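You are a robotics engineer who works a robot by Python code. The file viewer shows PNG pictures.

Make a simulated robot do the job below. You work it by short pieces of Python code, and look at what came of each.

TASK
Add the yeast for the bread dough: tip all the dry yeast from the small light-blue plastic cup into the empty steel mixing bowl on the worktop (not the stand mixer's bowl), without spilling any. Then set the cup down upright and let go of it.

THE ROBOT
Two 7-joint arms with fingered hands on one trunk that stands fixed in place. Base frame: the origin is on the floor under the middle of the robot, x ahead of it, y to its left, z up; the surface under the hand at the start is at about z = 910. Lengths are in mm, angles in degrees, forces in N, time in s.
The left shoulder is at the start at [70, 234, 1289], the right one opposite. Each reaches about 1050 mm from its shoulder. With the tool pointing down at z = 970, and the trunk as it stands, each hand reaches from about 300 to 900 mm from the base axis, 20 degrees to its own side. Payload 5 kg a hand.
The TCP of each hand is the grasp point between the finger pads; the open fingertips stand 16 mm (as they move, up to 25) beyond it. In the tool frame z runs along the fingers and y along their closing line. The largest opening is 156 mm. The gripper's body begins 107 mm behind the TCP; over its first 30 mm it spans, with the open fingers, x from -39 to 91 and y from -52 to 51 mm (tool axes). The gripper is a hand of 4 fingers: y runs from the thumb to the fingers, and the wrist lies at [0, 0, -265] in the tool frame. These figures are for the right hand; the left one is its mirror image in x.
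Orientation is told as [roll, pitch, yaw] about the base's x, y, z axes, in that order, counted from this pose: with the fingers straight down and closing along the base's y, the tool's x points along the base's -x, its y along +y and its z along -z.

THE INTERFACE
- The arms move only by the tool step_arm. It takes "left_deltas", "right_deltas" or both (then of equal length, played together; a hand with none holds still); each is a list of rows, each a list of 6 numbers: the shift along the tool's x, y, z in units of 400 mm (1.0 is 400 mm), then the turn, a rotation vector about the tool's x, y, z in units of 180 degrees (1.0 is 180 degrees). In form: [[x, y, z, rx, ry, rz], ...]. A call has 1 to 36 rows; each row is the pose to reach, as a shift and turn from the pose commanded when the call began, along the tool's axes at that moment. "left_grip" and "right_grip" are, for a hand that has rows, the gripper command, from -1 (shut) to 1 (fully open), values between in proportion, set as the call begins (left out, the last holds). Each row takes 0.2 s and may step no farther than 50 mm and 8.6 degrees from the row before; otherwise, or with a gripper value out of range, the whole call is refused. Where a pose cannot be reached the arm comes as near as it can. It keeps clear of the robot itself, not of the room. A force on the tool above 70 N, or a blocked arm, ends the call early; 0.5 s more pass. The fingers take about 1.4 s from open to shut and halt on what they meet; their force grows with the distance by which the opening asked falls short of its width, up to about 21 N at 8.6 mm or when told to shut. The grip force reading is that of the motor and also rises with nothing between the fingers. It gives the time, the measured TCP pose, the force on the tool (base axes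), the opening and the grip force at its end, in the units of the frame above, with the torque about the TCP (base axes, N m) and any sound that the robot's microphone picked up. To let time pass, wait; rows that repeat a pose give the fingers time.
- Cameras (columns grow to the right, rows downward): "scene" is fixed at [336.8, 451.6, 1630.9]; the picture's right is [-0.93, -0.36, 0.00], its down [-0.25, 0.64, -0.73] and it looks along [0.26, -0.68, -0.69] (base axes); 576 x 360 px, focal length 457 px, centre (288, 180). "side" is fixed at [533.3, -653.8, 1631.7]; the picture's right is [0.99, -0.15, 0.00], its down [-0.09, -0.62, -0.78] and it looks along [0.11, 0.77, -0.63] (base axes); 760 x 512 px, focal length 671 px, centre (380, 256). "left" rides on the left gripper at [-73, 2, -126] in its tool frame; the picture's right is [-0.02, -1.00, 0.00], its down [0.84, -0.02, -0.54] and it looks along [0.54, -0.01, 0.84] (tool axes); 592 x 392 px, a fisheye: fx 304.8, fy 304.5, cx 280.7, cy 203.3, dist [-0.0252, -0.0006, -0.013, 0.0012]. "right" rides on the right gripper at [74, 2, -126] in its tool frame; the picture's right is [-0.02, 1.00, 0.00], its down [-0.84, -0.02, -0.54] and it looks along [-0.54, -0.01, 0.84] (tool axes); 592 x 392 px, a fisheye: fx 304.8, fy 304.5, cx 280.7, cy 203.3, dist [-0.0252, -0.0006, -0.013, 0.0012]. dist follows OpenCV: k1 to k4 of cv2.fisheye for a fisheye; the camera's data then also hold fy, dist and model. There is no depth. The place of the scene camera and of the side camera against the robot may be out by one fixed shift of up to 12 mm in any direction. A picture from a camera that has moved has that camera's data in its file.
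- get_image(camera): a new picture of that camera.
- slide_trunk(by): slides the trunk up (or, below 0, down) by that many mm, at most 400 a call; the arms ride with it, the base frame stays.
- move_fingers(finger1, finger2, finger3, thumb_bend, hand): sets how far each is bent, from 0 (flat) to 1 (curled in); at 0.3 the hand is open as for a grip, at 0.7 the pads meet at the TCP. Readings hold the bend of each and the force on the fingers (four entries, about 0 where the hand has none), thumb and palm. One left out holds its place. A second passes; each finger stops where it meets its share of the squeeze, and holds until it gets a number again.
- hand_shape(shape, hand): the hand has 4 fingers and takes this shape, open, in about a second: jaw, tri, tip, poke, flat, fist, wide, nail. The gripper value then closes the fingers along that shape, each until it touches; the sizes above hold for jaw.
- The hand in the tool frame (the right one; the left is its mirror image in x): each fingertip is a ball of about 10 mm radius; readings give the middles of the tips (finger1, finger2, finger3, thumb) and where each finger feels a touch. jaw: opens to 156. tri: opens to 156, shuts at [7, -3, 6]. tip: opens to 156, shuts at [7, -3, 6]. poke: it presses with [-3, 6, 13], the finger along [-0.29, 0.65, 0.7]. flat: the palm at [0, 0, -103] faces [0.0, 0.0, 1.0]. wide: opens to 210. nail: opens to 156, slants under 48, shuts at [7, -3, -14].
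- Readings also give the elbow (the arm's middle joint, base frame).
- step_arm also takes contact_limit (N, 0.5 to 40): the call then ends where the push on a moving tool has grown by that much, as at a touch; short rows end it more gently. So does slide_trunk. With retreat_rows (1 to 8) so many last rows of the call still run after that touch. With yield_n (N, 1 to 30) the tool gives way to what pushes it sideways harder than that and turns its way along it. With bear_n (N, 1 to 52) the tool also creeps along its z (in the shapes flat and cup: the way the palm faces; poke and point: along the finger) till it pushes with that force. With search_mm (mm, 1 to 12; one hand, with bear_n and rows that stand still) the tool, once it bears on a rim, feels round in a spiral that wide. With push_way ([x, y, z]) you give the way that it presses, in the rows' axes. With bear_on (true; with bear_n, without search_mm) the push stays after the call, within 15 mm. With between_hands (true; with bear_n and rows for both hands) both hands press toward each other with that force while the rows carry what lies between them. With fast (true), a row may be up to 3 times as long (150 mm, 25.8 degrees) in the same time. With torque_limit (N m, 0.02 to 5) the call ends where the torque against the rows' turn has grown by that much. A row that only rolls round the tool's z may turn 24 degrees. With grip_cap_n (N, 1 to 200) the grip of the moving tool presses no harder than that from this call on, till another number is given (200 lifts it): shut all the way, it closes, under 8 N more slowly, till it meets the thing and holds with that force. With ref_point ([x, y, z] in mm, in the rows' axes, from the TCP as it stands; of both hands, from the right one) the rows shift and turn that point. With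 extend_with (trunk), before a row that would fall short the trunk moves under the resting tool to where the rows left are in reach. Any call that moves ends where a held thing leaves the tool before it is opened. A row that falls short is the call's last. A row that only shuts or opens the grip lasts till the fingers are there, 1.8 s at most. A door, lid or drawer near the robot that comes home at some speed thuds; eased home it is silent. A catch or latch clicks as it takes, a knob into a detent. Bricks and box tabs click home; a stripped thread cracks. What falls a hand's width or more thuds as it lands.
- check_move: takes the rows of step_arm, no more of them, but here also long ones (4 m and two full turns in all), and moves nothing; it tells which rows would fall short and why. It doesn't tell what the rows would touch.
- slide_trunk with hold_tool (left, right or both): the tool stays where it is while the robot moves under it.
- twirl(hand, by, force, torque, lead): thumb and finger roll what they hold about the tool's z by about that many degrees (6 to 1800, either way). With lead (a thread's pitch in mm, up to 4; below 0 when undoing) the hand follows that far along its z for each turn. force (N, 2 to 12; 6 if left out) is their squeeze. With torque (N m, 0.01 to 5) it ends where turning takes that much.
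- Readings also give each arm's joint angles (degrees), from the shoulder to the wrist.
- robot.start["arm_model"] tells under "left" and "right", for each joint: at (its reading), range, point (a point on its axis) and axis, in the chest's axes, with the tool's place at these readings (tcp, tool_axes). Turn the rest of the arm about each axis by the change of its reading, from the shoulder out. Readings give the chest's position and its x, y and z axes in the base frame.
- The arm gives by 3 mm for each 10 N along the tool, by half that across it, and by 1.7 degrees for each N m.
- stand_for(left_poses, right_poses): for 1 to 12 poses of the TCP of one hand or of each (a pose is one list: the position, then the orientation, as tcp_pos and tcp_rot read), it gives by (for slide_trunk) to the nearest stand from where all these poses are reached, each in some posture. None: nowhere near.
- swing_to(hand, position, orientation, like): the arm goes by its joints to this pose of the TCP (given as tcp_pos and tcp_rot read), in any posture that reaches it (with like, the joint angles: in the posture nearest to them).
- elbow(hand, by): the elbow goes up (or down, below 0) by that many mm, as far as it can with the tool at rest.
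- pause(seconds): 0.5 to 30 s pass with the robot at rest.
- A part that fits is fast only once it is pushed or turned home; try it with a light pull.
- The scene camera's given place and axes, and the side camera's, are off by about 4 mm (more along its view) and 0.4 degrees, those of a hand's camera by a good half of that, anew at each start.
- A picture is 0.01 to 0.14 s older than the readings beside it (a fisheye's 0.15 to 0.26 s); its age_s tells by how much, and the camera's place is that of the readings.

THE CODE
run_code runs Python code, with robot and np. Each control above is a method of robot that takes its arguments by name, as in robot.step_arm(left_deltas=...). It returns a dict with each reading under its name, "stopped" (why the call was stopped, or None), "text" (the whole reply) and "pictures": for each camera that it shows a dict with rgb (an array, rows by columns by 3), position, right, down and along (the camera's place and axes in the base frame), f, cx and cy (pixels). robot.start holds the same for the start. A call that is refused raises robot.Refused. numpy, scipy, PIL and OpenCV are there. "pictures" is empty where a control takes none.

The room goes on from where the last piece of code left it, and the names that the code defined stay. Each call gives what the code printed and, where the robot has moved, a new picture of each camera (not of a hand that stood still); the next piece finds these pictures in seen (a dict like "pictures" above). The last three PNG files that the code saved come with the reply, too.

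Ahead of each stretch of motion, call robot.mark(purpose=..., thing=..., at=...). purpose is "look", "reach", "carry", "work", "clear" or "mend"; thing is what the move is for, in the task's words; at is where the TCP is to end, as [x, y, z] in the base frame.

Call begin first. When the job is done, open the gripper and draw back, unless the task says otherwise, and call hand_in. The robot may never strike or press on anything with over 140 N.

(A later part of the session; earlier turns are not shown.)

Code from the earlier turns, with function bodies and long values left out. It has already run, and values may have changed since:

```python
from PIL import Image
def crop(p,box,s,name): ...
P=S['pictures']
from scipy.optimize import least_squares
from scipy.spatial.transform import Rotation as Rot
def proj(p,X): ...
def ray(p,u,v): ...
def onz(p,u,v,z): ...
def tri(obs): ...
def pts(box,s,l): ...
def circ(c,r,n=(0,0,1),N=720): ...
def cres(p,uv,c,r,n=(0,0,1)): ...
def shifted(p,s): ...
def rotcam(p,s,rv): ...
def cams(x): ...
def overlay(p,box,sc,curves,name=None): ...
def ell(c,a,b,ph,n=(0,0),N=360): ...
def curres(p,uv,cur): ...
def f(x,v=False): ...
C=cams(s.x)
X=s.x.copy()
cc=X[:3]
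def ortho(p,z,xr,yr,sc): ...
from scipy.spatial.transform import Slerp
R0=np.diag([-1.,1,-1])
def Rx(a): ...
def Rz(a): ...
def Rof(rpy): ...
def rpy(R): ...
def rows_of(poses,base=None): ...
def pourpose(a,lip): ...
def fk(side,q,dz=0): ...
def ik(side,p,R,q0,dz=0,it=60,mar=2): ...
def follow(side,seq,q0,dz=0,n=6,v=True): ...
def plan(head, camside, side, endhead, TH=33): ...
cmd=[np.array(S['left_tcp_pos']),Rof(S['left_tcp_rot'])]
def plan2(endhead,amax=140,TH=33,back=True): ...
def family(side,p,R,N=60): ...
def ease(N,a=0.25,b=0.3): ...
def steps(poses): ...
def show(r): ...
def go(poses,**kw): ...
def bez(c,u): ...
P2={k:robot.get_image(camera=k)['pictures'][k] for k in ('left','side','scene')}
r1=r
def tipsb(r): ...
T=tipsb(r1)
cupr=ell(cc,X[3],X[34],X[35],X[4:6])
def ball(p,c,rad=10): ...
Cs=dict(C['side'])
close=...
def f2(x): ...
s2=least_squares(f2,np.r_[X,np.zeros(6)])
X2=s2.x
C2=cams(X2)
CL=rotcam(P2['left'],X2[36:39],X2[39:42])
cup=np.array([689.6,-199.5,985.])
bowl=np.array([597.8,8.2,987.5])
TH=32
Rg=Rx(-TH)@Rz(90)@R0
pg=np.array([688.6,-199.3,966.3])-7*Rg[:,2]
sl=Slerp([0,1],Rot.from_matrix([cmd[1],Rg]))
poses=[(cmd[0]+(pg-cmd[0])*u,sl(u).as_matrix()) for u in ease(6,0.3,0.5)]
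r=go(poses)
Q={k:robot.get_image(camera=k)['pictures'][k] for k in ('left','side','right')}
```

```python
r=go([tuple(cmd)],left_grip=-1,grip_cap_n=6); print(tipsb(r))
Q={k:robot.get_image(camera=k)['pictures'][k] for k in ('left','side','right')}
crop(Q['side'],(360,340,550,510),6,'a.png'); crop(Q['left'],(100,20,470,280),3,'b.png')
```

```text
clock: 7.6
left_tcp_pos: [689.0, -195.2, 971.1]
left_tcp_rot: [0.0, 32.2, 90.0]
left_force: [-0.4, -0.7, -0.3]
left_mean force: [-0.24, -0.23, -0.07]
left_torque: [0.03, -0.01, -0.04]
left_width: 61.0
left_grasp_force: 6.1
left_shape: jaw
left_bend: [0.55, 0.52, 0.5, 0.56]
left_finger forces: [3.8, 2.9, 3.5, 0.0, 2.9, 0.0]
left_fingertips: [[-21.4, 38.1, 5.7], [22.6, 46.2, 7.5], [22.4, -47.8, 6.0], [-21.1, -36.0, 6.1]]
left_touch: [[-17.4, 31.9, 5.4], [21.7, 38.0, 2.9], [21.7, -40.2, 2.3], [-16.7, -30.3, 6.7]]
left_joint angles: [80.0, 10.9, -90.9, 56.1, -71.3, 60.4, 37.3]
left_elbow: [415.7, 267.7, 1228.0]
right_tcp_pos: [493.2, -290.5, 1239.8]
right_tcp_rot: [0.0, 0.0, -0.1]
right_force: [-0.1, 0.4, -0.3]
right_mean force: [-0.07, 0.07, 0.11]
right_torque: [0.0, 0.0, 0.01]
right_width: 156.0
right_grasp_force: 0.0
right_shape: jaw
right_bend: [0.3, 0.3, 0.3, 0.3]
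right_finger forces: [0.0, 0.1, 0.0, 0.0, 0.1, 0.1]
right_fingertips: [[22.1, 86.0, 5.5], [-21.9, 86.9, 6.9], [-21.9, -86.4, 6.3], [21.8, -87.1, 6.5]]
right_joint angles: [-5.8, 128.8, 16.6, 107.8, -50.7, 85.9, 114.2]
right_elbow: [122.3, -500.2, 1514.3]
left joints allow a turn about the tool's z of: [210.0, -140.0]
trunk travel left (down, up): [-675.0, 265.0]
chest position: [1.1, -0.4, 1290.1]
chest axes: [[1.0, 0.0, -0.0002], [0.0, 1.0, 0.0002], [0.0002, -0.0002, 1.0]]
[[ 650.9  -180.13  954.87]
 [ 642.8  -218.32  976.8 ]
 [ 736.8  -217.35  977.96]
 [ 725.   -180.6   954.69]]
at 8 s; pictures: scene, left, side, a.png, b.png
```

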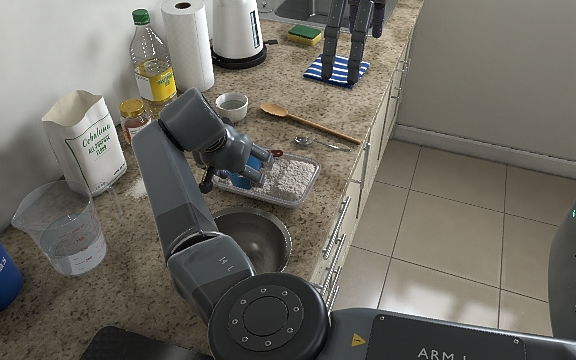

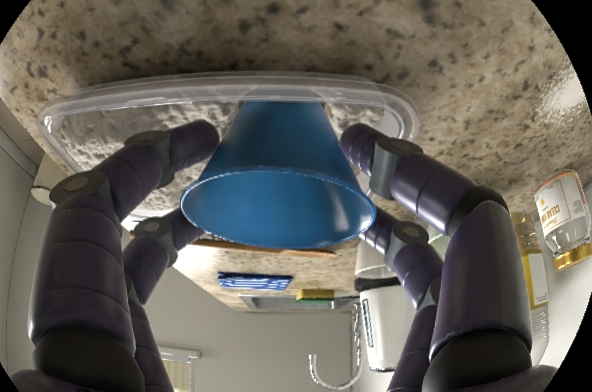

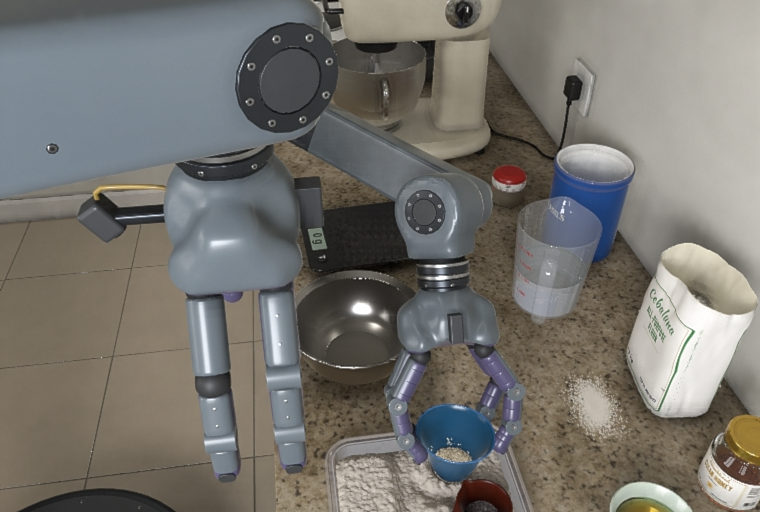

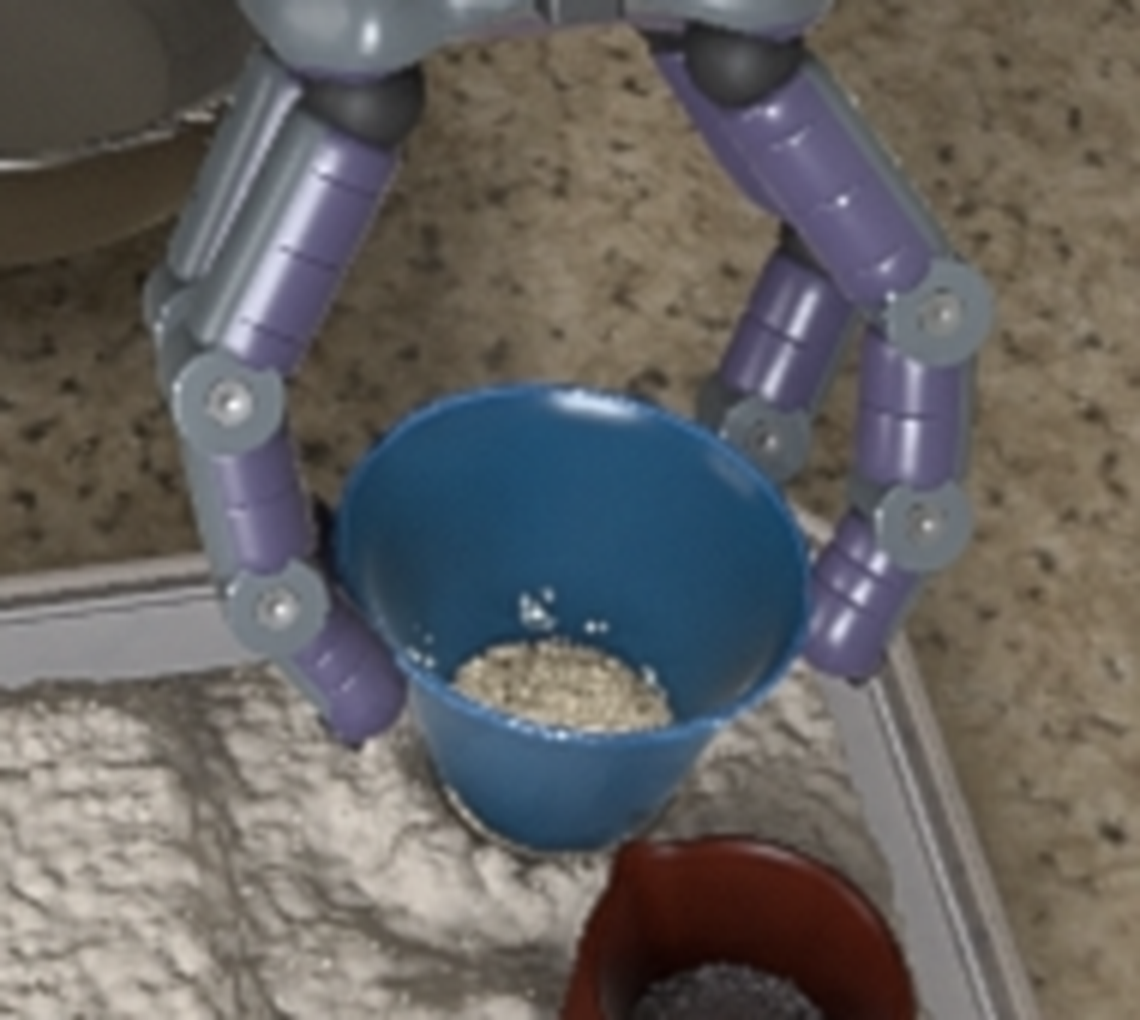

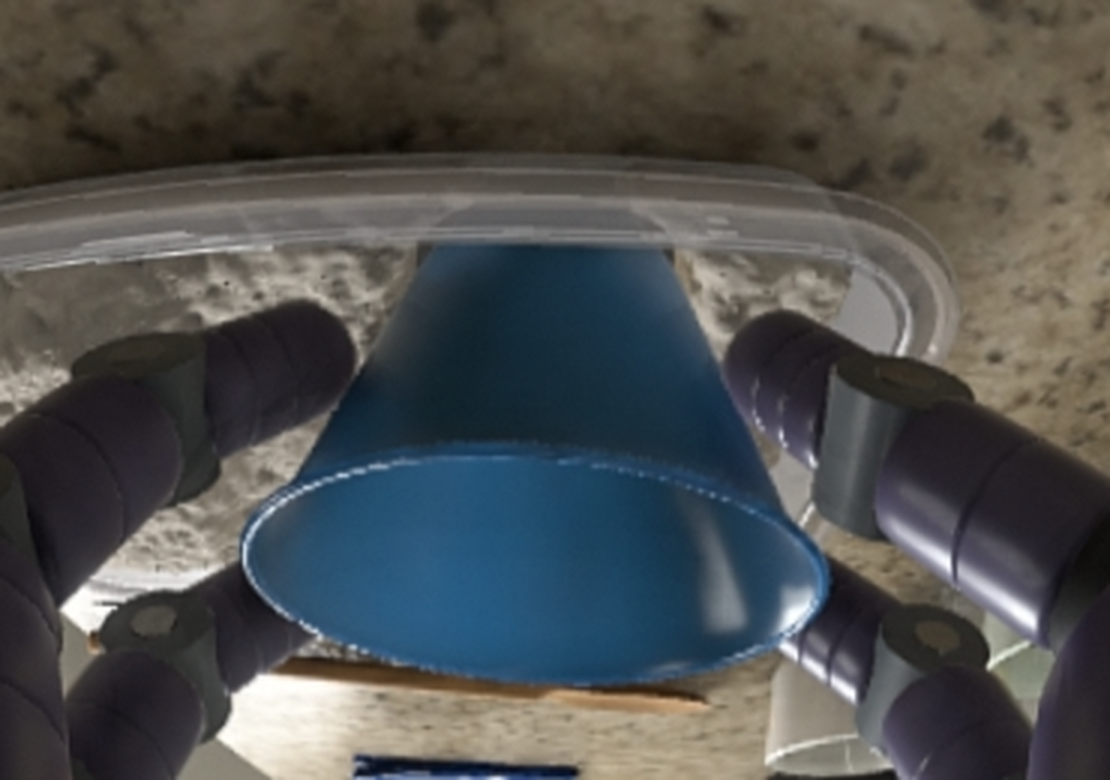

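```python
from scipy.interpolate import PchipInterpolator as PC
pgc,Rgc=cmd[0].copy(),cmd[1].copy()
pm=np.array(r['left_tcp_pos'])
rim_t=Rg.T@(cup+[0,0,1.5]-pm); lip_t=Rg.T@(cup+[0,-43,1.5]-pm)
prof=[(0,44.5),(-10,39.5),(-20,35.5),(-30,32),(-50,26),(-62,23),(-71,19)]
cup_t=np.vstack([ (circ(cup+[0,0,1.5+dz],rr*1.04,N=36)-pm)@Rg for dz,rr in prof])
hand_t=np.array([[x,y,z] for x in(-36,36) for y in(-90,-50,50,90) for z in(-100,-70,-40,-15)]+[[x,y,14] for x in(-32,32) for y in(-50,50)]+[[x,y,z] for x in(-42,42) for y in(-52,0,52) for z in(-103,-130,-165)]+[[55,0,z] for z in(-110,-150)]+[[-92,y,z] for y in(-18,18) for z in(-110,-145)])
bw=np.vstack([circ([bowl[0],bowl[1],z],rr,N=120) for z,rr in[(987.5,96),(984,86),(965,81),(945,72),(925,57),(912,43)]])
from scipy.spatial import cKDTree
bt=cKDTree(bw)
def clear(p,R): return bt.query(p+cup_t@R.T)[0].min(), bt.query(p+hand_t@R.T)[0].min()
EH=-172; DY=EH+90; h=np.array([np.cos(np.radians(EH)),np.sin(np.radians(EH)),0])
lz=PC([0,30,45,60,75,90,110,125,135],[1080,1060,1044,1026,1012,1005,1006,1012,1019])
ld=PC([0,30,45,60,75,90,110,125,135],[15,10,2,-6,-12,-16,-14,-10,-8])
def pour(a):
    R=Rz(DY)@Rx(a)@Rg; lip=np.r_[bowl[:2],0]+h*float(ld(a))+[0,0,float(lz(a))]
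    return lip-R@lip_t,R
A0=35
pA,RA=pour(A0)
# carry: straight up out of the tray, then one arc to the bowl
knots=np.array([0,0.12,0.24,0.42,0.65,0.85,1.0])
way=np.array([pgc,pgc+[0,0,32],pgc+[-1,5,66],[678,-150,1069],[658,-72,1078],[641,-14,1075],pA])
from scipy.interpolate import CubicSpline
cp=PC(knots,way); cyaw=PC([0,0.13,0.3,0.9,1],[0,0,DY*0.16,DY*0.93,DY]); ctilt=PC([0,0.5,0.75,1],[0,0,11,A0])
def carry(u): return cp(u),Rz(float(cyaw(u)))@Rx(float(ctilt(u)))@Rg
cposes=[carry(u) for u in ease(22,0.3,0.2)]
print(steps(cposes))
for p,R in cposes[1::2]+[pour(a) for a in range(45,136,10)]:
    print(np.round(p),'tilt %.0f'%np.degrees(np.arccos((R@Rg.T)[2,2].clip(-1,1))),'lip',np.round(p+R@lip_t),'cup low %.0f'%(p+cup_t@R.T)[:,2].min(),'clear',np.round(clear(p,R)))
test=cposes[1::2]+[pour(a) for a in list(range(42,133,6))]
print(robot.check_move(left_deltas=rows_of(test))['text'])
```

```text
(np.float64(20.92400646314539), np.float64(7.14466461223929))
[ 689. -196.  979.] tilt 0 lip [ 689. -243.  994.] cup low 923 clear [85. 36.]
[ 689. -196.  998.] tilt 0 lip [ 689. -243. 1014.] cup low 943 clear [89. 55.]
[ 688. -193. 1028.] tilt 0 lip [ 686. -240. 1043.] cup low 972 clear [99. 70.]
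[ 685. -179. 1053.] tilt 0 lip [ 674. -225. 1069.] cup low 998 clear [93. 68.]
[ 678. -149. 1069.] tilt 0 lip [ 658. -192. 1085.] cup low 1014 clear [69. 61.]
[ 669. -113. 1075.] tilt 0 lip [ 640. -151. 1090.] cup low 1020 clear [42. 60.]
[ 658.  -74. 1078.] tilt 5 lip [ 621. -105. 1090.] cup low 1021 clear [33. 74.]
[ 648.  -39. 1077.] tilt 11 lip [ 604.  -62. 1083.] cup low 1018 clear [34. 71.]
[ 640.  -10. 1075.] tilt 20 lip [ 593.  -25. 1073.] cup low 1014 clear [40. 67.]
[ 637.    8. 1071.] tilt 30 lip [ 590.   -1. 1061.] cup low 1011 clear [41. 69.]
[ 637.   14. 1070.] tilt 35 lip [ 590.    7. 1055.] cup low 1010 clear [40. 70.]
[ 640.   15. 1067.] tilt 45 lip [ 596.    8. 1044.] cup low 1010 clear [34. 70.]
[ 641.   15. 1062.] tilt 55 lip [ 601.    9. 1032.] cup low 1010 clear [28. 61.]
[ 639.   15. 1057.] tilt 65 lip [ 606.    9. 1021.] cup low 1012 clear [28. 53.]
[ 636.   14. 1054.] tilt 75 lip [ 610.   10. 1012.] cup low 1009 clear [30. 48.]
[ 632.   14. 1052.] tilt 85 lip [ 613.   10. 1006.] cup low 1003 clear [36. 45.]
[ 624.   13. 1054.] tilt 95 lip [ 613.   10. 1005.] cup low 1002 clear [47. 41.]
[ 615.   11. 1055.] tilt 105 lip [ 612.   10. 1006.] cup low 1002 clear [57. 38.]
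[ 605.   10. 1057.] tilt 115 lip [ 611.   10. 1007.] cup low 1004 clear [61. 31.]
[ 593.    8. 1060.] tilt 125 lip [ 608.   10. 1012.] cup low 1009 clear [64. 19.]
[ 583.    7. 1063.] tilt 135 lip [ 606.    9. 1019.] cup low 1017 clear [67. 14.]
every row is in reach
left fingertips at the last pose, as now bent (base frame): [[583.0, 45.0, 1084.0], [590.0, 53.0, 1041.0], [603.0, -38.0, 1041.0], [593.0, -27.0, 1084.0]]
at 13 s; pictures: scene, side
```

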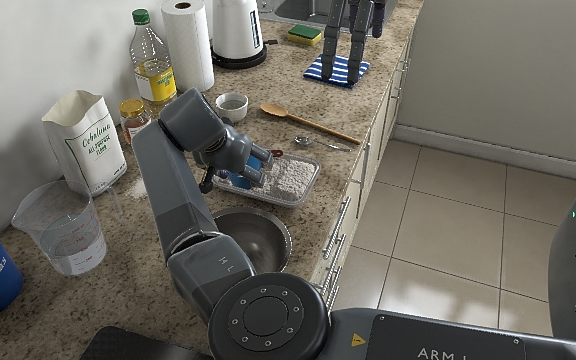

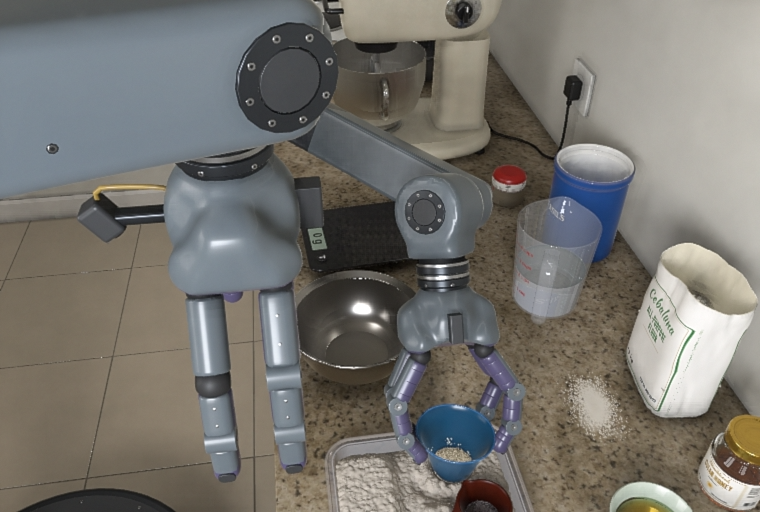

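```python
robot.mark(purpose='carry',thing='small light-blue plastic cup with the dry yeast',at=list(pA))
r=go(cposes)
Q={k:robot.get_image(camera=k)['pictures'][k] for k in ('left','side','right')}
crop(Q['side'],(280,200,560,512),4,'a.png'); crop(Q['left'],(100,20,470,280),3,'b.png')
```

```text
clock: 18.0
left_tcp_pos: [636.7, 15.1, 1068.7]
left_tcp_rot: [-0.1, -2.8, 8.3]
left_force: [-0.7, 0.0, -0.1]
left_torque: [-0.02, 0.03, -0.02]
left_width: 59.7
left_grasp_force: 6.1
left_shape: jaw
left_bend: [0.56, 0.52, 0.51, 0.57]
left_finger forces: [4.2, 3.3, 4.0, 0.0, 3.3, 0.0]
left_fingertips: [[-21.4, 38.1, 5.7], [22.6, 46.2, 7.5], [21.6, -46.9, 6.1], [-22.5, -35.3, 5.8]]
left_touch: [[-16.8, 31.8, 6.3], [21.2, 37.6, 2.5], [21.8, -40.2, 3.2], [-17.4, -28.9, 6.4]]
left_joint angles: [96.3, 28.0, -92.7, 80.6, -86.9, 89.7, -29.3]
left_elbow: [390.6, 368.1, 1323.7]
right_tcp_pos: [493.2, -290.4, 1239.8]
right_tcp_rot: [0.0, 0.0, -0.1]
right_force: [-0.6, -0.4, 0.3]
right_torque: [0.01, 0.03, -0.01]
right_width: 156.0
right_grasp_force: 0.0
right_shape: jaw
right_bend: [0.3, 0.3, 0.3, 0.3]
right_finger forces: [0.0, 0.1, 0.0, 0.0, 0.0, 0.0]
right_fingertips: [[22.1, 86.0, 5.5], [-21.9, 86.9, 6.9], [-21.9, -86.4, 6.3], [21.8, -87.1, 6.5]]
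right_joint angles: [-5.8, 128.8, 16.6, 107.8, -50.7, 85.9, 114.2]
right_elbow: [122.3, -500.2, 1514.3]
left joints allow a turn about the tool's z of: [140.0, -200.0]
trunk travel left (down, up): [-675.0, 265.0]
chest position: [1.1, -0.2, 1290.1]
chest axes: [[1.0, 0.0, -0.0002], [0.0, 1.0, 0.0], [0.0002, 0.0, 1.0]]
at 18 s; pictures: scene, left, side, a.png, b.png
```

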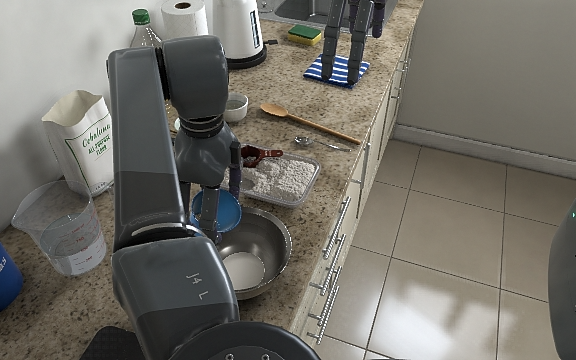

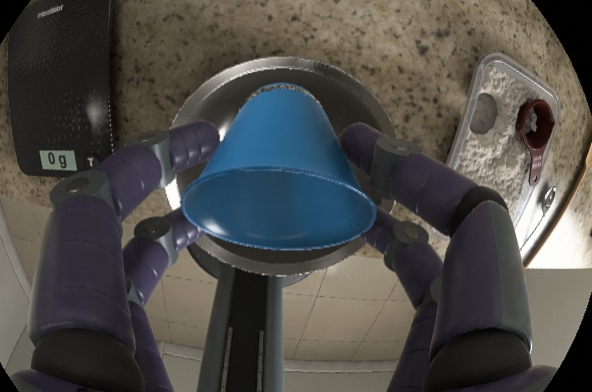

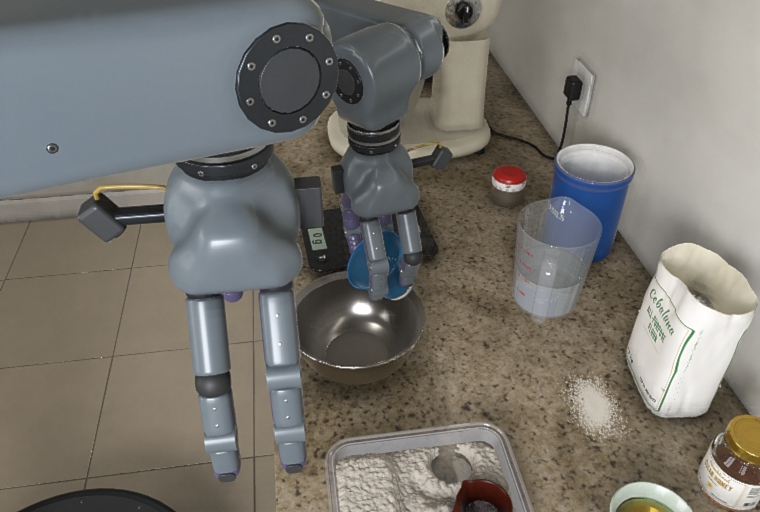

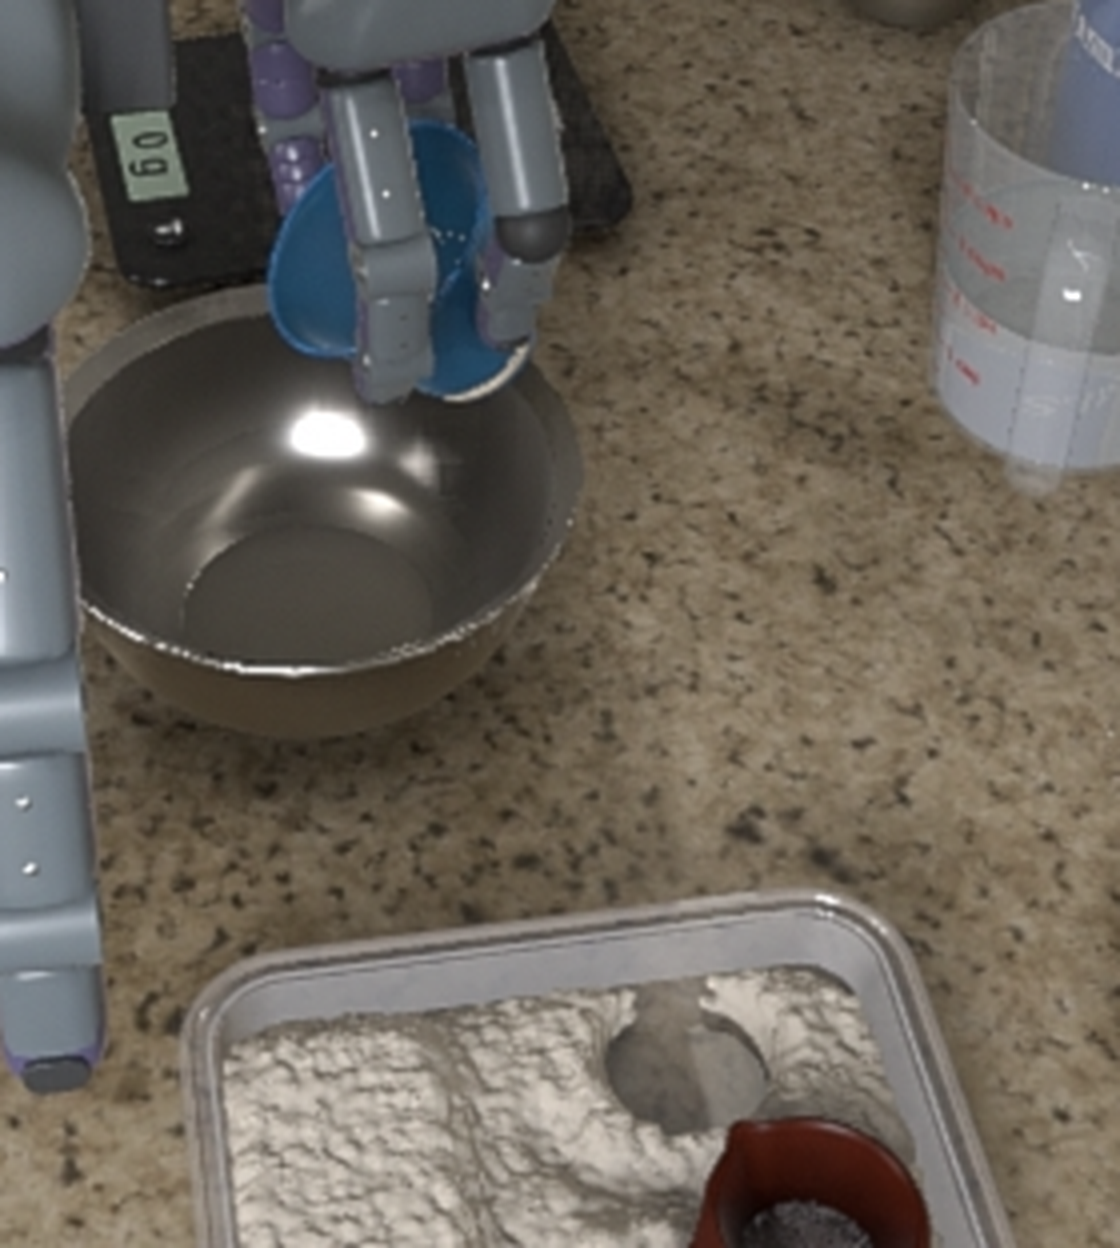

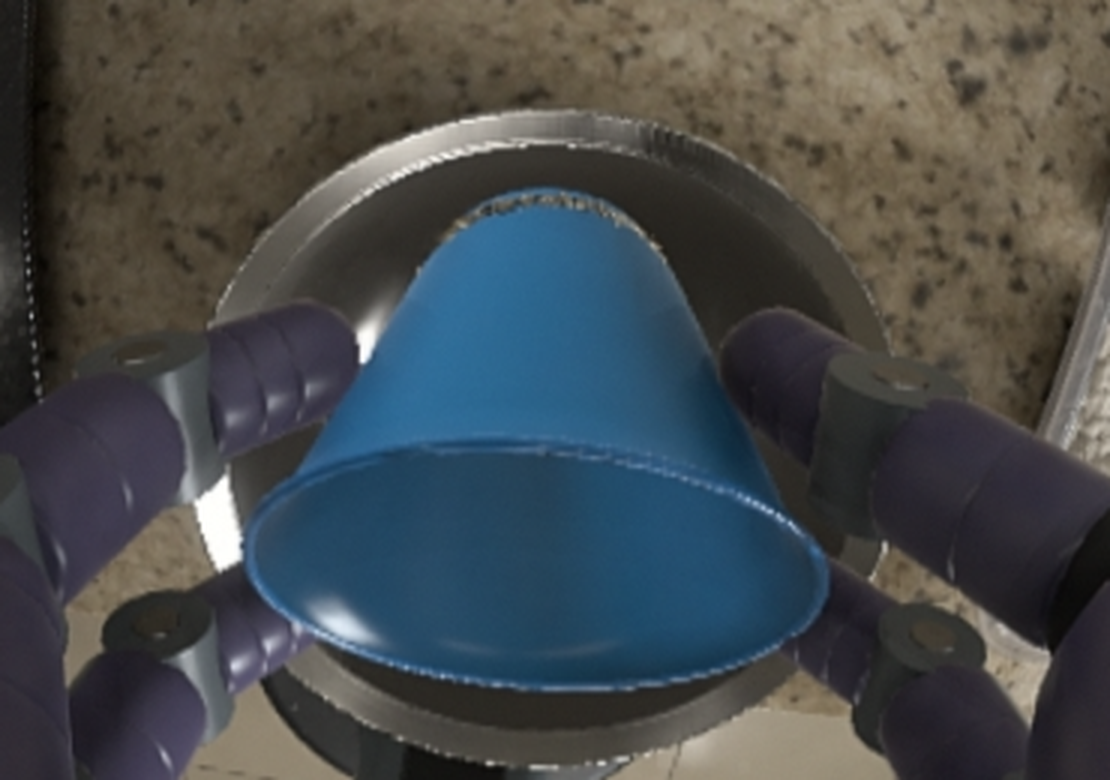

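```python
angs=[37,41,46.5,52.5,58.5,64,69,73.5,77.5,81,84.5,88,91.5,95,98.5,102,105.5,109,112.5,116,119,121.5,123.2,124]+[124]*4
pposes=[pour(a) for a in angs]
print(steps(pposes)); chk=robot.check_move(left_deltas=rows_of(pposes)); print(chk['text'])
if 'every row is in reach' in chk['text']:
    robot.mark(purpose='work',thing='tip the dry yeast into the steel mixing bowl',at=list(pposes[-1][0]))
    r=go(pposes)
    Q={k:robot.get_image(camera=k)['pictures'][k] for k in ('left','side','right','scene')}
    crop(Q['side'],(260,200,480,420),5,'a.png'); crop(Q['left'],(100,20,470,392),3,'b.png'); crop(Q['scene'],(160,160,340,320),6,'c.png')
```

```text
(np.float64(4.030114105221069), np.float64(6.00000000000001))
every row is in reach
left fingertips at the last pose, as now bent (base frame): [[594.0, 47.0, 1081.0], [595.0, 54.0, 1037.0], [608.0, -37.0, 1037.0], [605.0, -25.0, 1081.0]]
clock: 23.7
left_tcp_pos: [596.0, 7.2, 1059.0]
left_tcp_rot: [-179.7, -88.1, -172.2]
left_force: [0.6, 0.0, 0.5]
left_mean force: [0.14, -0.14, -0.12]
left_torque: [-0.02, -0.01, 0.02]
left_width: 59.3
left_grasp_force: 5.4
left_shape: jaw
left_bend: [0.56, 0.52, 0.51, 0.57]
left_finger forces: [4.2, 3.2, 4.0, 0.1, 3.2, 0.0]
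left_fingertips: [[-21.7, 36.7, 5.4], [22.6, 46.2, 7.5], [21.6, -46.9, 6.1], [-22.5, -35.3, 5.8]]
left_touch: [[-16.8, 32.1, 5.7], [20.5, 37.7, 2.1], [22.6, -39.9, 2.7], [-17.3, -29.4, 7.0]]
left_joint angles: [110.3, 1.4, -131.0, 118.7, -160.5, 110.7, 47.4]
left_elbow: [407.4, 217.0, 1389.6]
right_tcp_pos: [493.2, -290.6, 1239.7]
right_tcp_rot: [0.0, 0.0, -0.1]
right_force: [-0.5, -0.3, -0.1]
right_mean force: [0.0, 0.18, -0.01]
right_torque: [0.04, 0.01, -0.03]
right_width: 156.0
right_grasp_force: 0.0
right_shape: jaw
right_bend: [0.3, 0.3, 0.3, 0.3]
right_finger forces: [0.0, 0.0, 0.1, 0.0, 0.0, 0.0]
right_fingertips: [[22.1, 86.0, 5.5], [-21.9, 86.9, 6.9], [-21.9, -86.4, 6.3], [21.8, -87.1, 6.5]]
right_joint angles: [-5.7, 128.9, 16.6, 107.7, -50.6, 86.0, 114.2]
right_elbow: [126.5, -500.6, 1513.0]
left joints allow a turn about the tool's z of: [80.0, -120.0]
trunk travel left (down, up): [-675.0, 265.0]
chest position: [0.3, -0.6, 1289.5]
chest axes: [[1.0, 0.0, -0.0002], [0.0, 1.0, 0.0002], [0.0002, -0.0002, 1.0]]
at 24 s; pictures: scene, left, side, a.png, b.png, c.png
```

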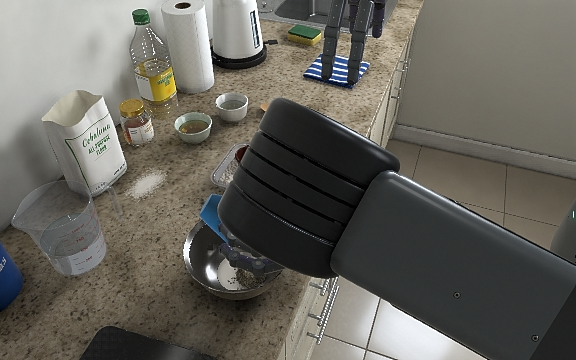

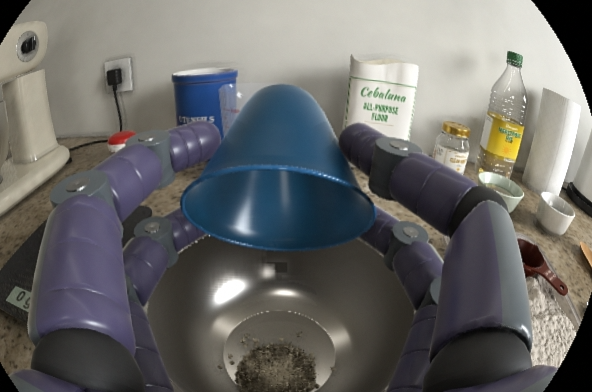

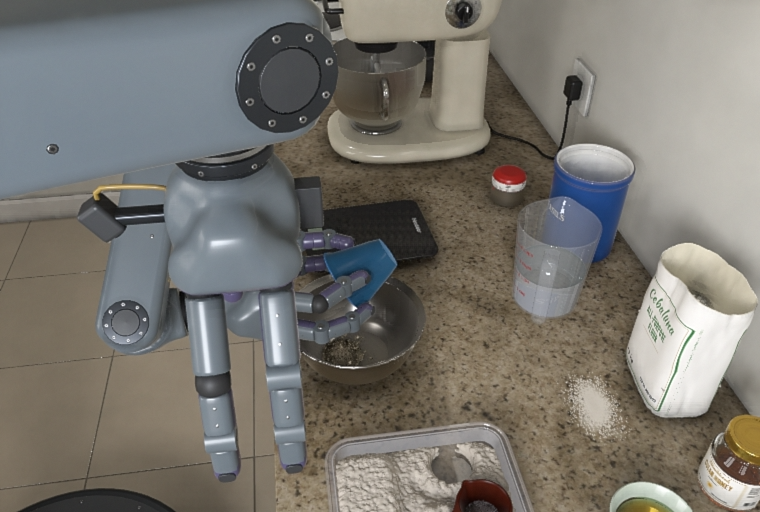

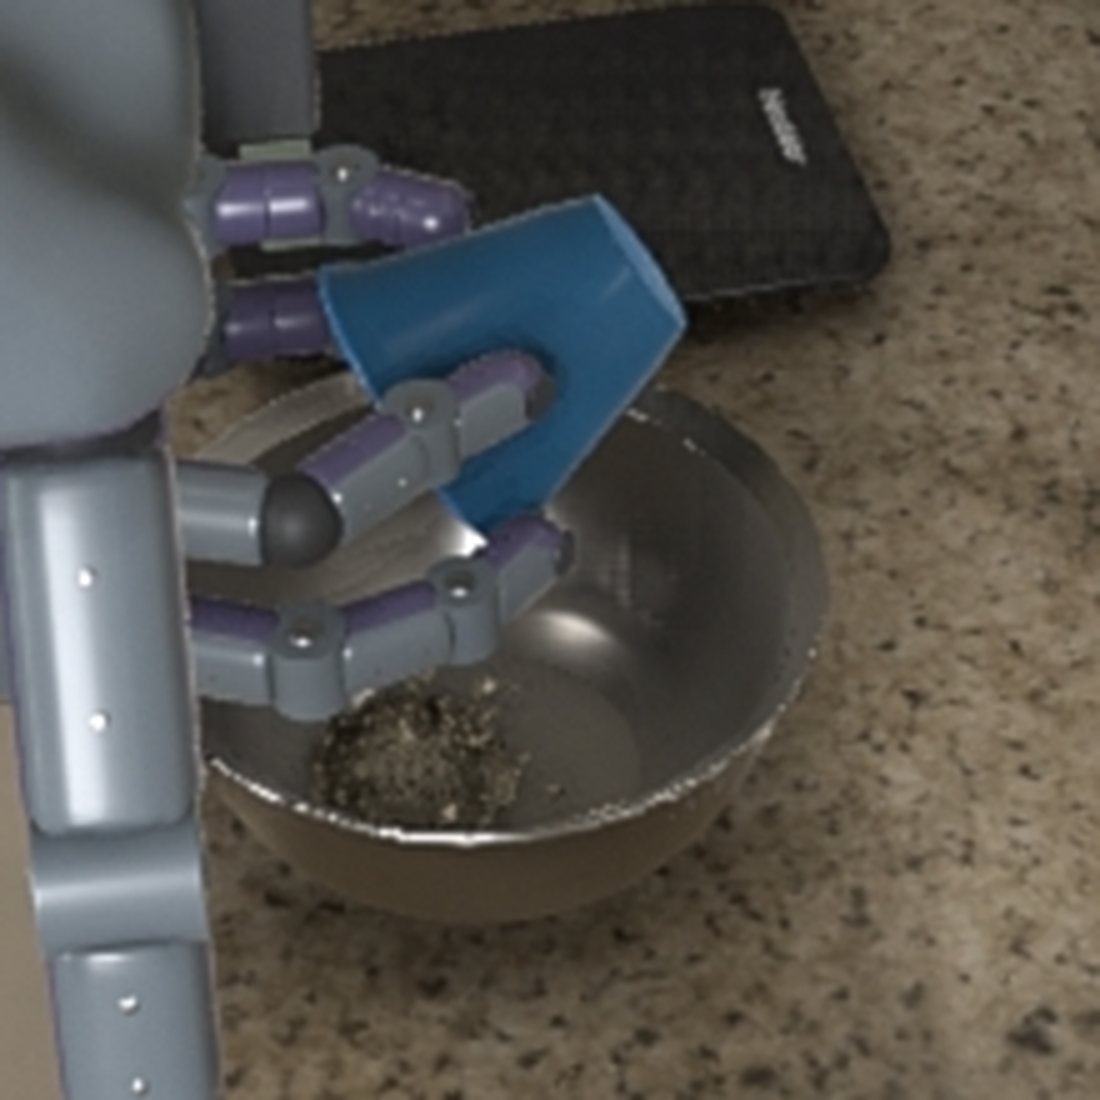

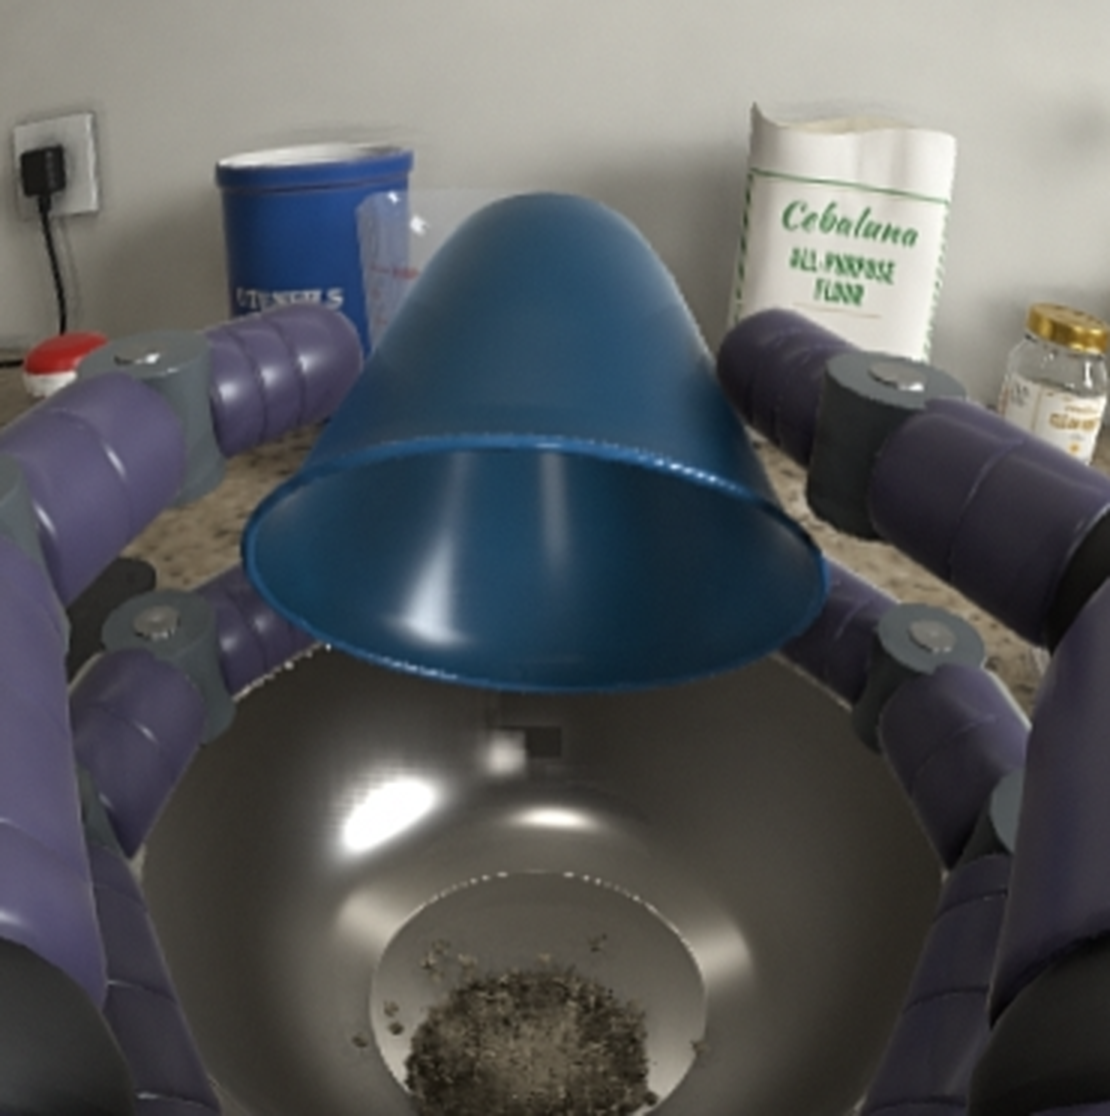

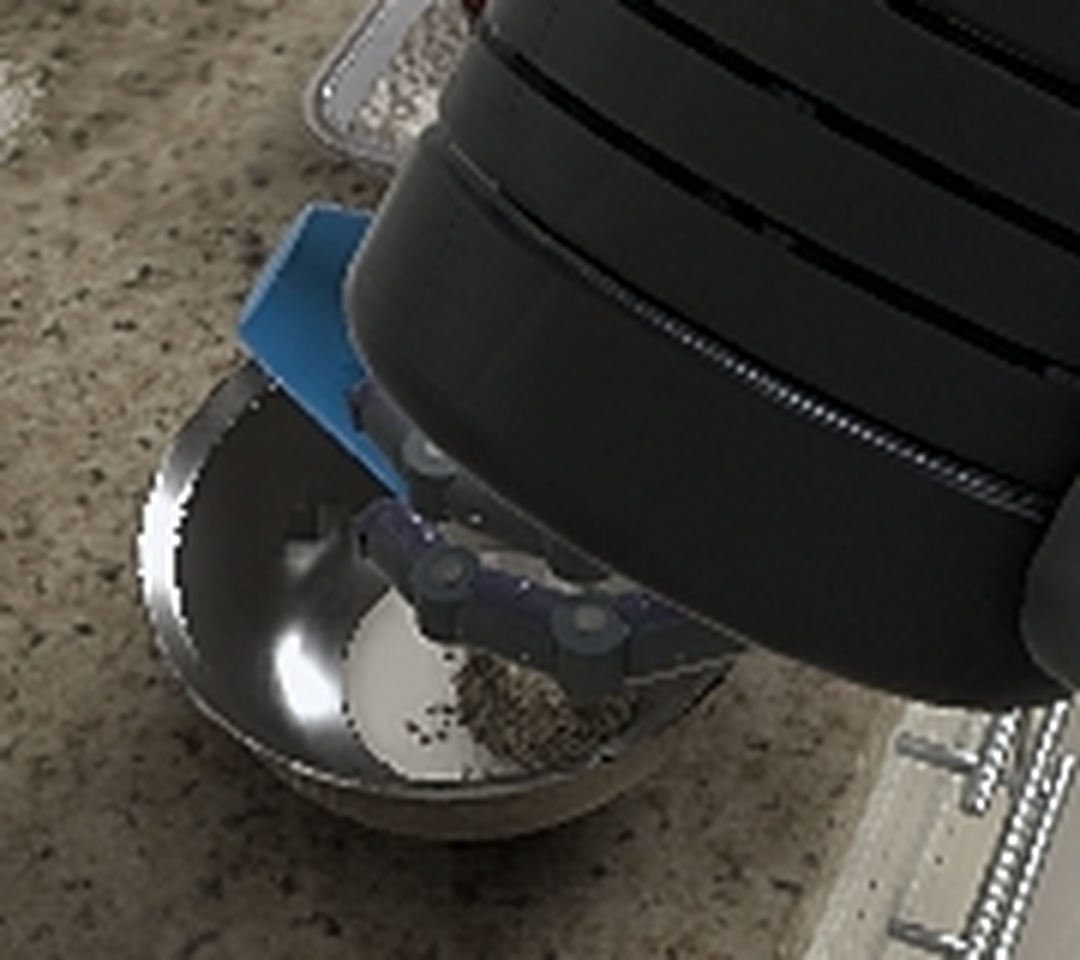

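```python
def withrgb(c,p): q=dict(c); q['rgb']=p['rgb']; return q
W=Image.new('RGB',(1500,1800))
for i,(k,src) in enumerate([('side',P),('side',Q),('right',P),('right',Q)]):
    W.paste(ortho(withrgb(C2[k],src[k]),917 if k=='side' else 938,(490,790),(-360,-110),3),((i%2)*750,(i//2)*900))
W.save('a.png')
ryaw=PC([40,60,80,100,124],[-36,-54,-70,-79,DY])
def back(a):
    y=float(ryaw(a)); hh=Rz(y)@np.array([0,-1.,0]); R=Rz(y)@Rx(a)@Rg
    w=np.clip((95-a)/55,0,1)**2
    lip=np.r_[bowl[:2],0]+h*float(ld(a))+[0,0,float(lz(a))]+w*np.array([22,-48,6])
    return lip-R@lip_t,R
b1=[back(124-84*u) for u in ease(17,0.25,0.2)]
print(steps(b1))
for p,R in b1[::2]: print(np.round(p),np.round(p+R@lip_t),np.round(clear(p,R)))
pB,RB=b1[-1]; axis=RB@Rg.T@[0,0,1]; v=C2['side']['position']-pB; print('angle to side cam',np.degrees(np.arccos(axis@v/np.linalg.norm(v))))
print(robot.check_move(left_deltas=rows_of(b1))['text'])
```

```text
(np.float64(6.180668777245572), np.float64(7.860970700399945))
[ 595.    8. 1059.] [ 608.   10. 1011.] [63. 21.]
[ 604.   10. 1057.] [ 611.   10. 1007.] [61. 31.]
[ 616.   12. 1055.] [ 613.   10. 1005.] [55. 39.]
[ 627.   14. 1053.] [ 614.   10. 1005.] [43. 42.]
[ 635.   15. 1053.] [ 613.    7. 1009.] [33. 43.]
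[ 640.   14. 1057.] [ 612.   -2. 1019.] [29. 46.]
[ 643.   10. 1064.] [ 613.  -15. 1033.] [31. 54.]
[ 642.    2. 1071.] [ 614.  -32. 1049.] [37. 64.]
[ 642.   -3. 1074.] [ 615.  -40. 1056.] [40. 69.]
angle to side cam 20.813478220245162
every row is in reach
left fingertips at the last pose, as now bent (base frame): [[625.0, 38.0, 1071.0], [593.0, 7.0, 1065.0], [668.0, -47.0, 1065.0], [683.0, -5.0, 1071.0]]
at 24 s; pictures: scene, side, a.png
```

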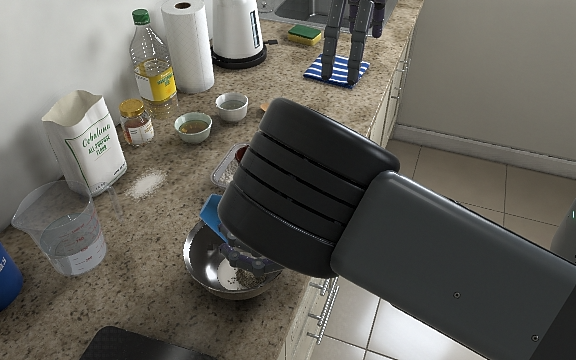

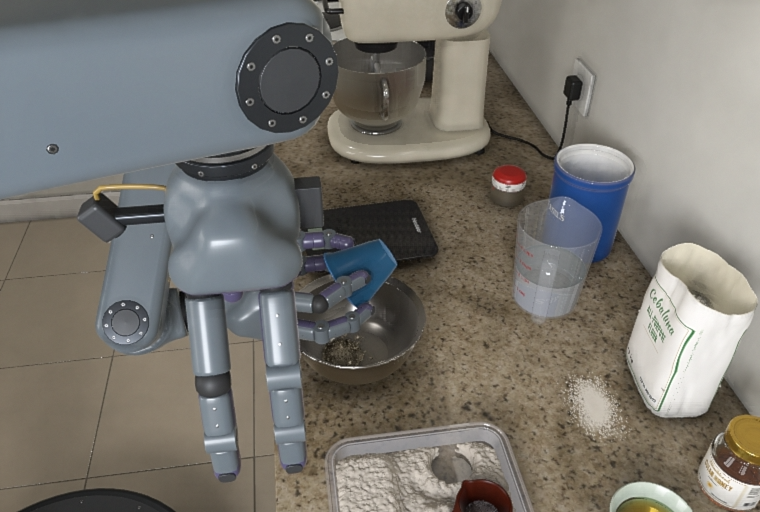

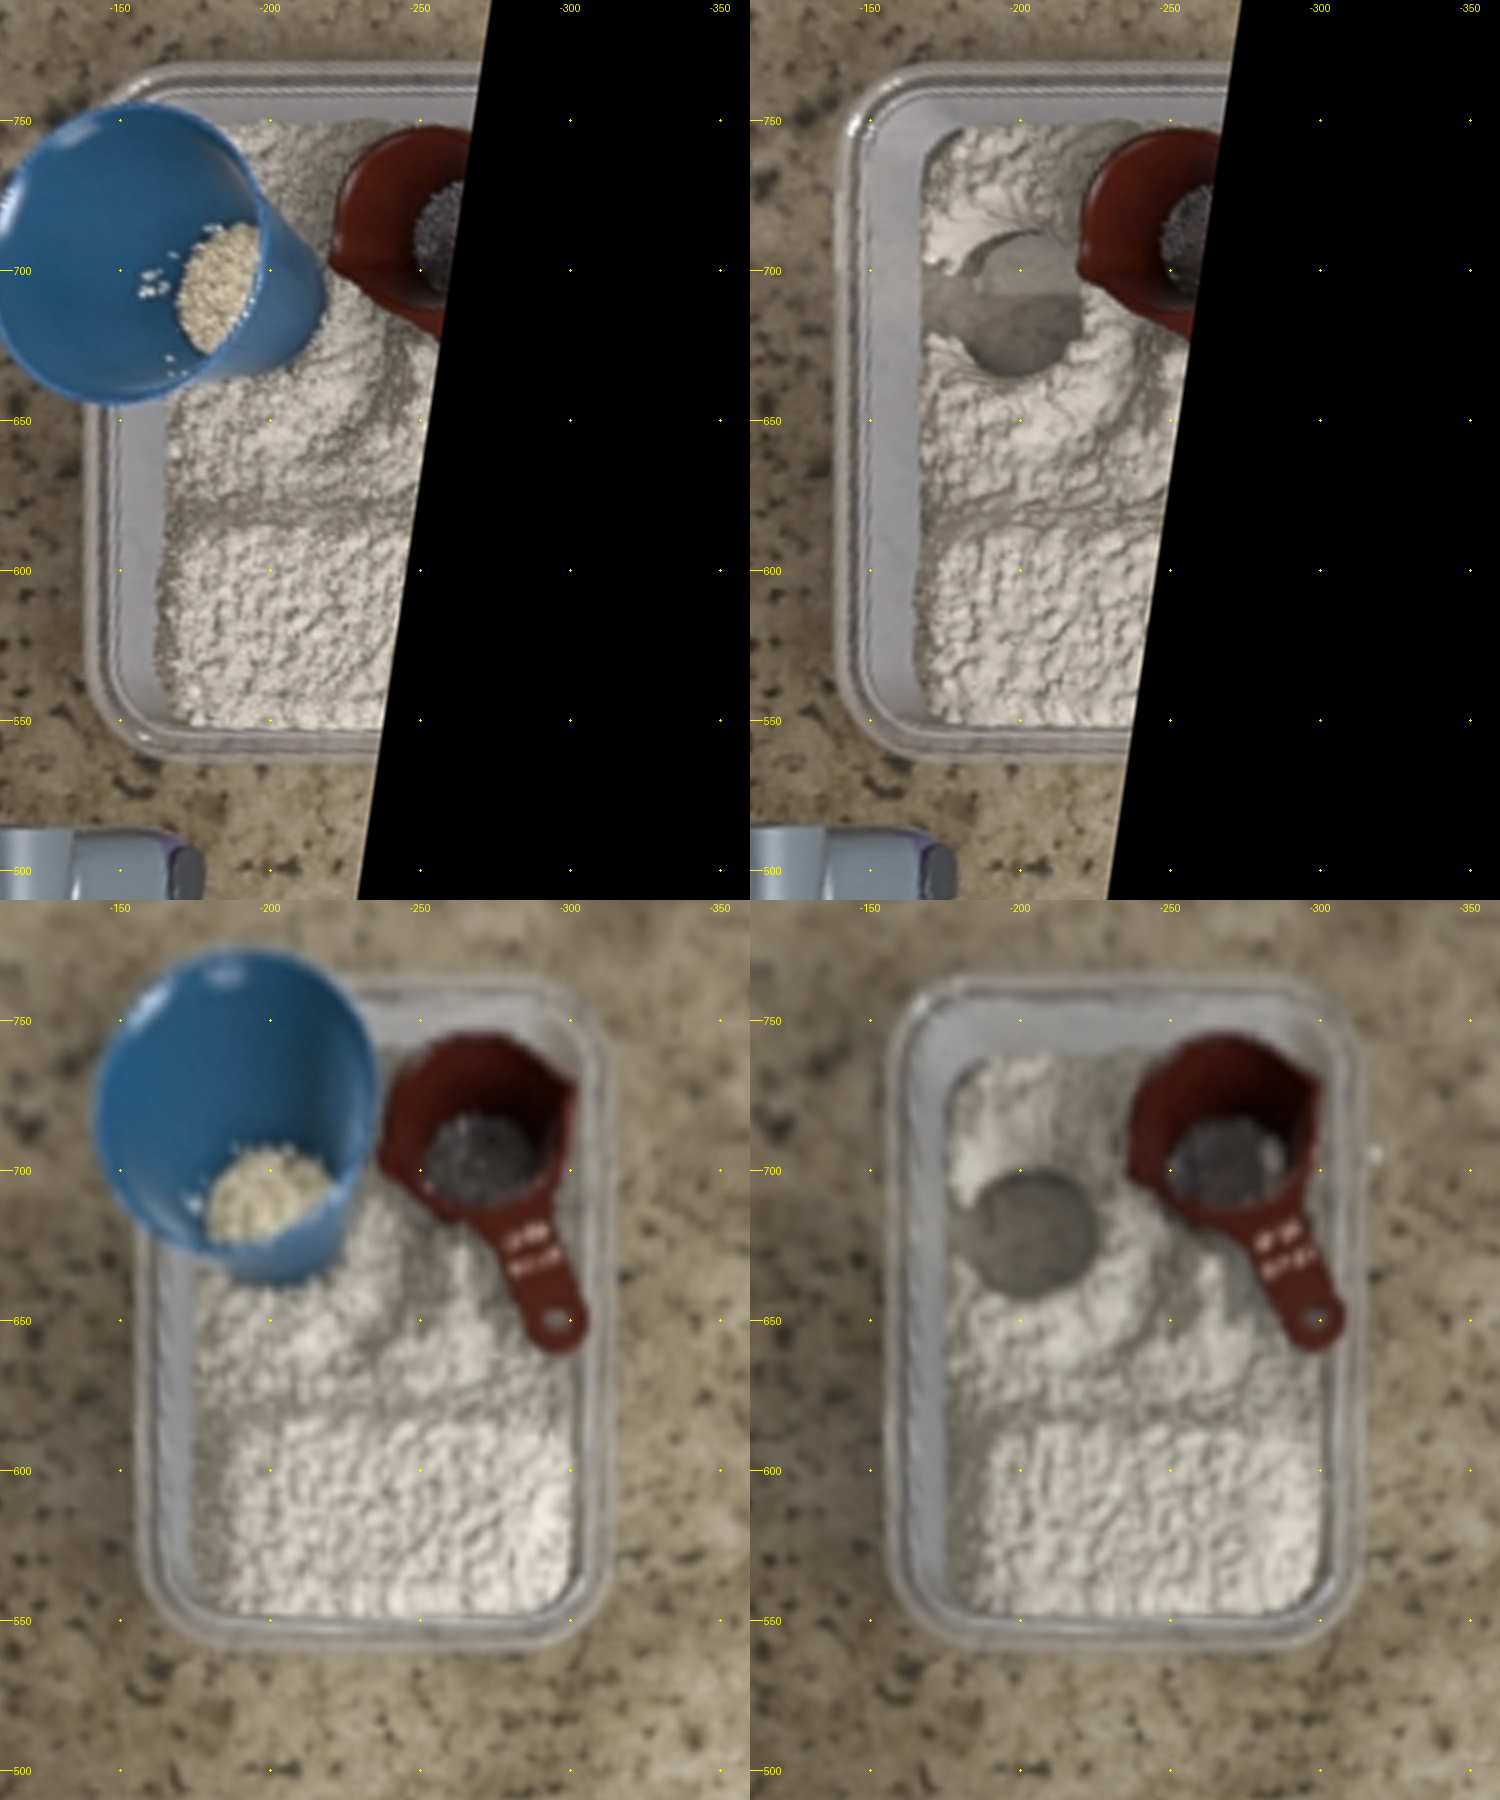

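```python
def avg(k,n=5):
    ps=[robot.get_image(camera=k)['pictures'][k] for i in range(n)]; q=dict(ps[-1]); q['rgb']=np.mean([p['rgb'] for p in ps],0).astype(np.uint8); return q
RA_=avg('right'); 
W=Image.new('RGB',(1600,1000))
for i,p in enumerate([P['right'],RA_]):
    W.paste(Image.fromarray(p['rgb']).crop((240,150,340,275)).resize((800,1000),Image.BICUBIC),(800*i,0))
W.save('a.png')
crop(avg('left',3),(440,160,592,392),5,'b.png')
```

```text
at 24 s; pictures: a.png, b.png
```

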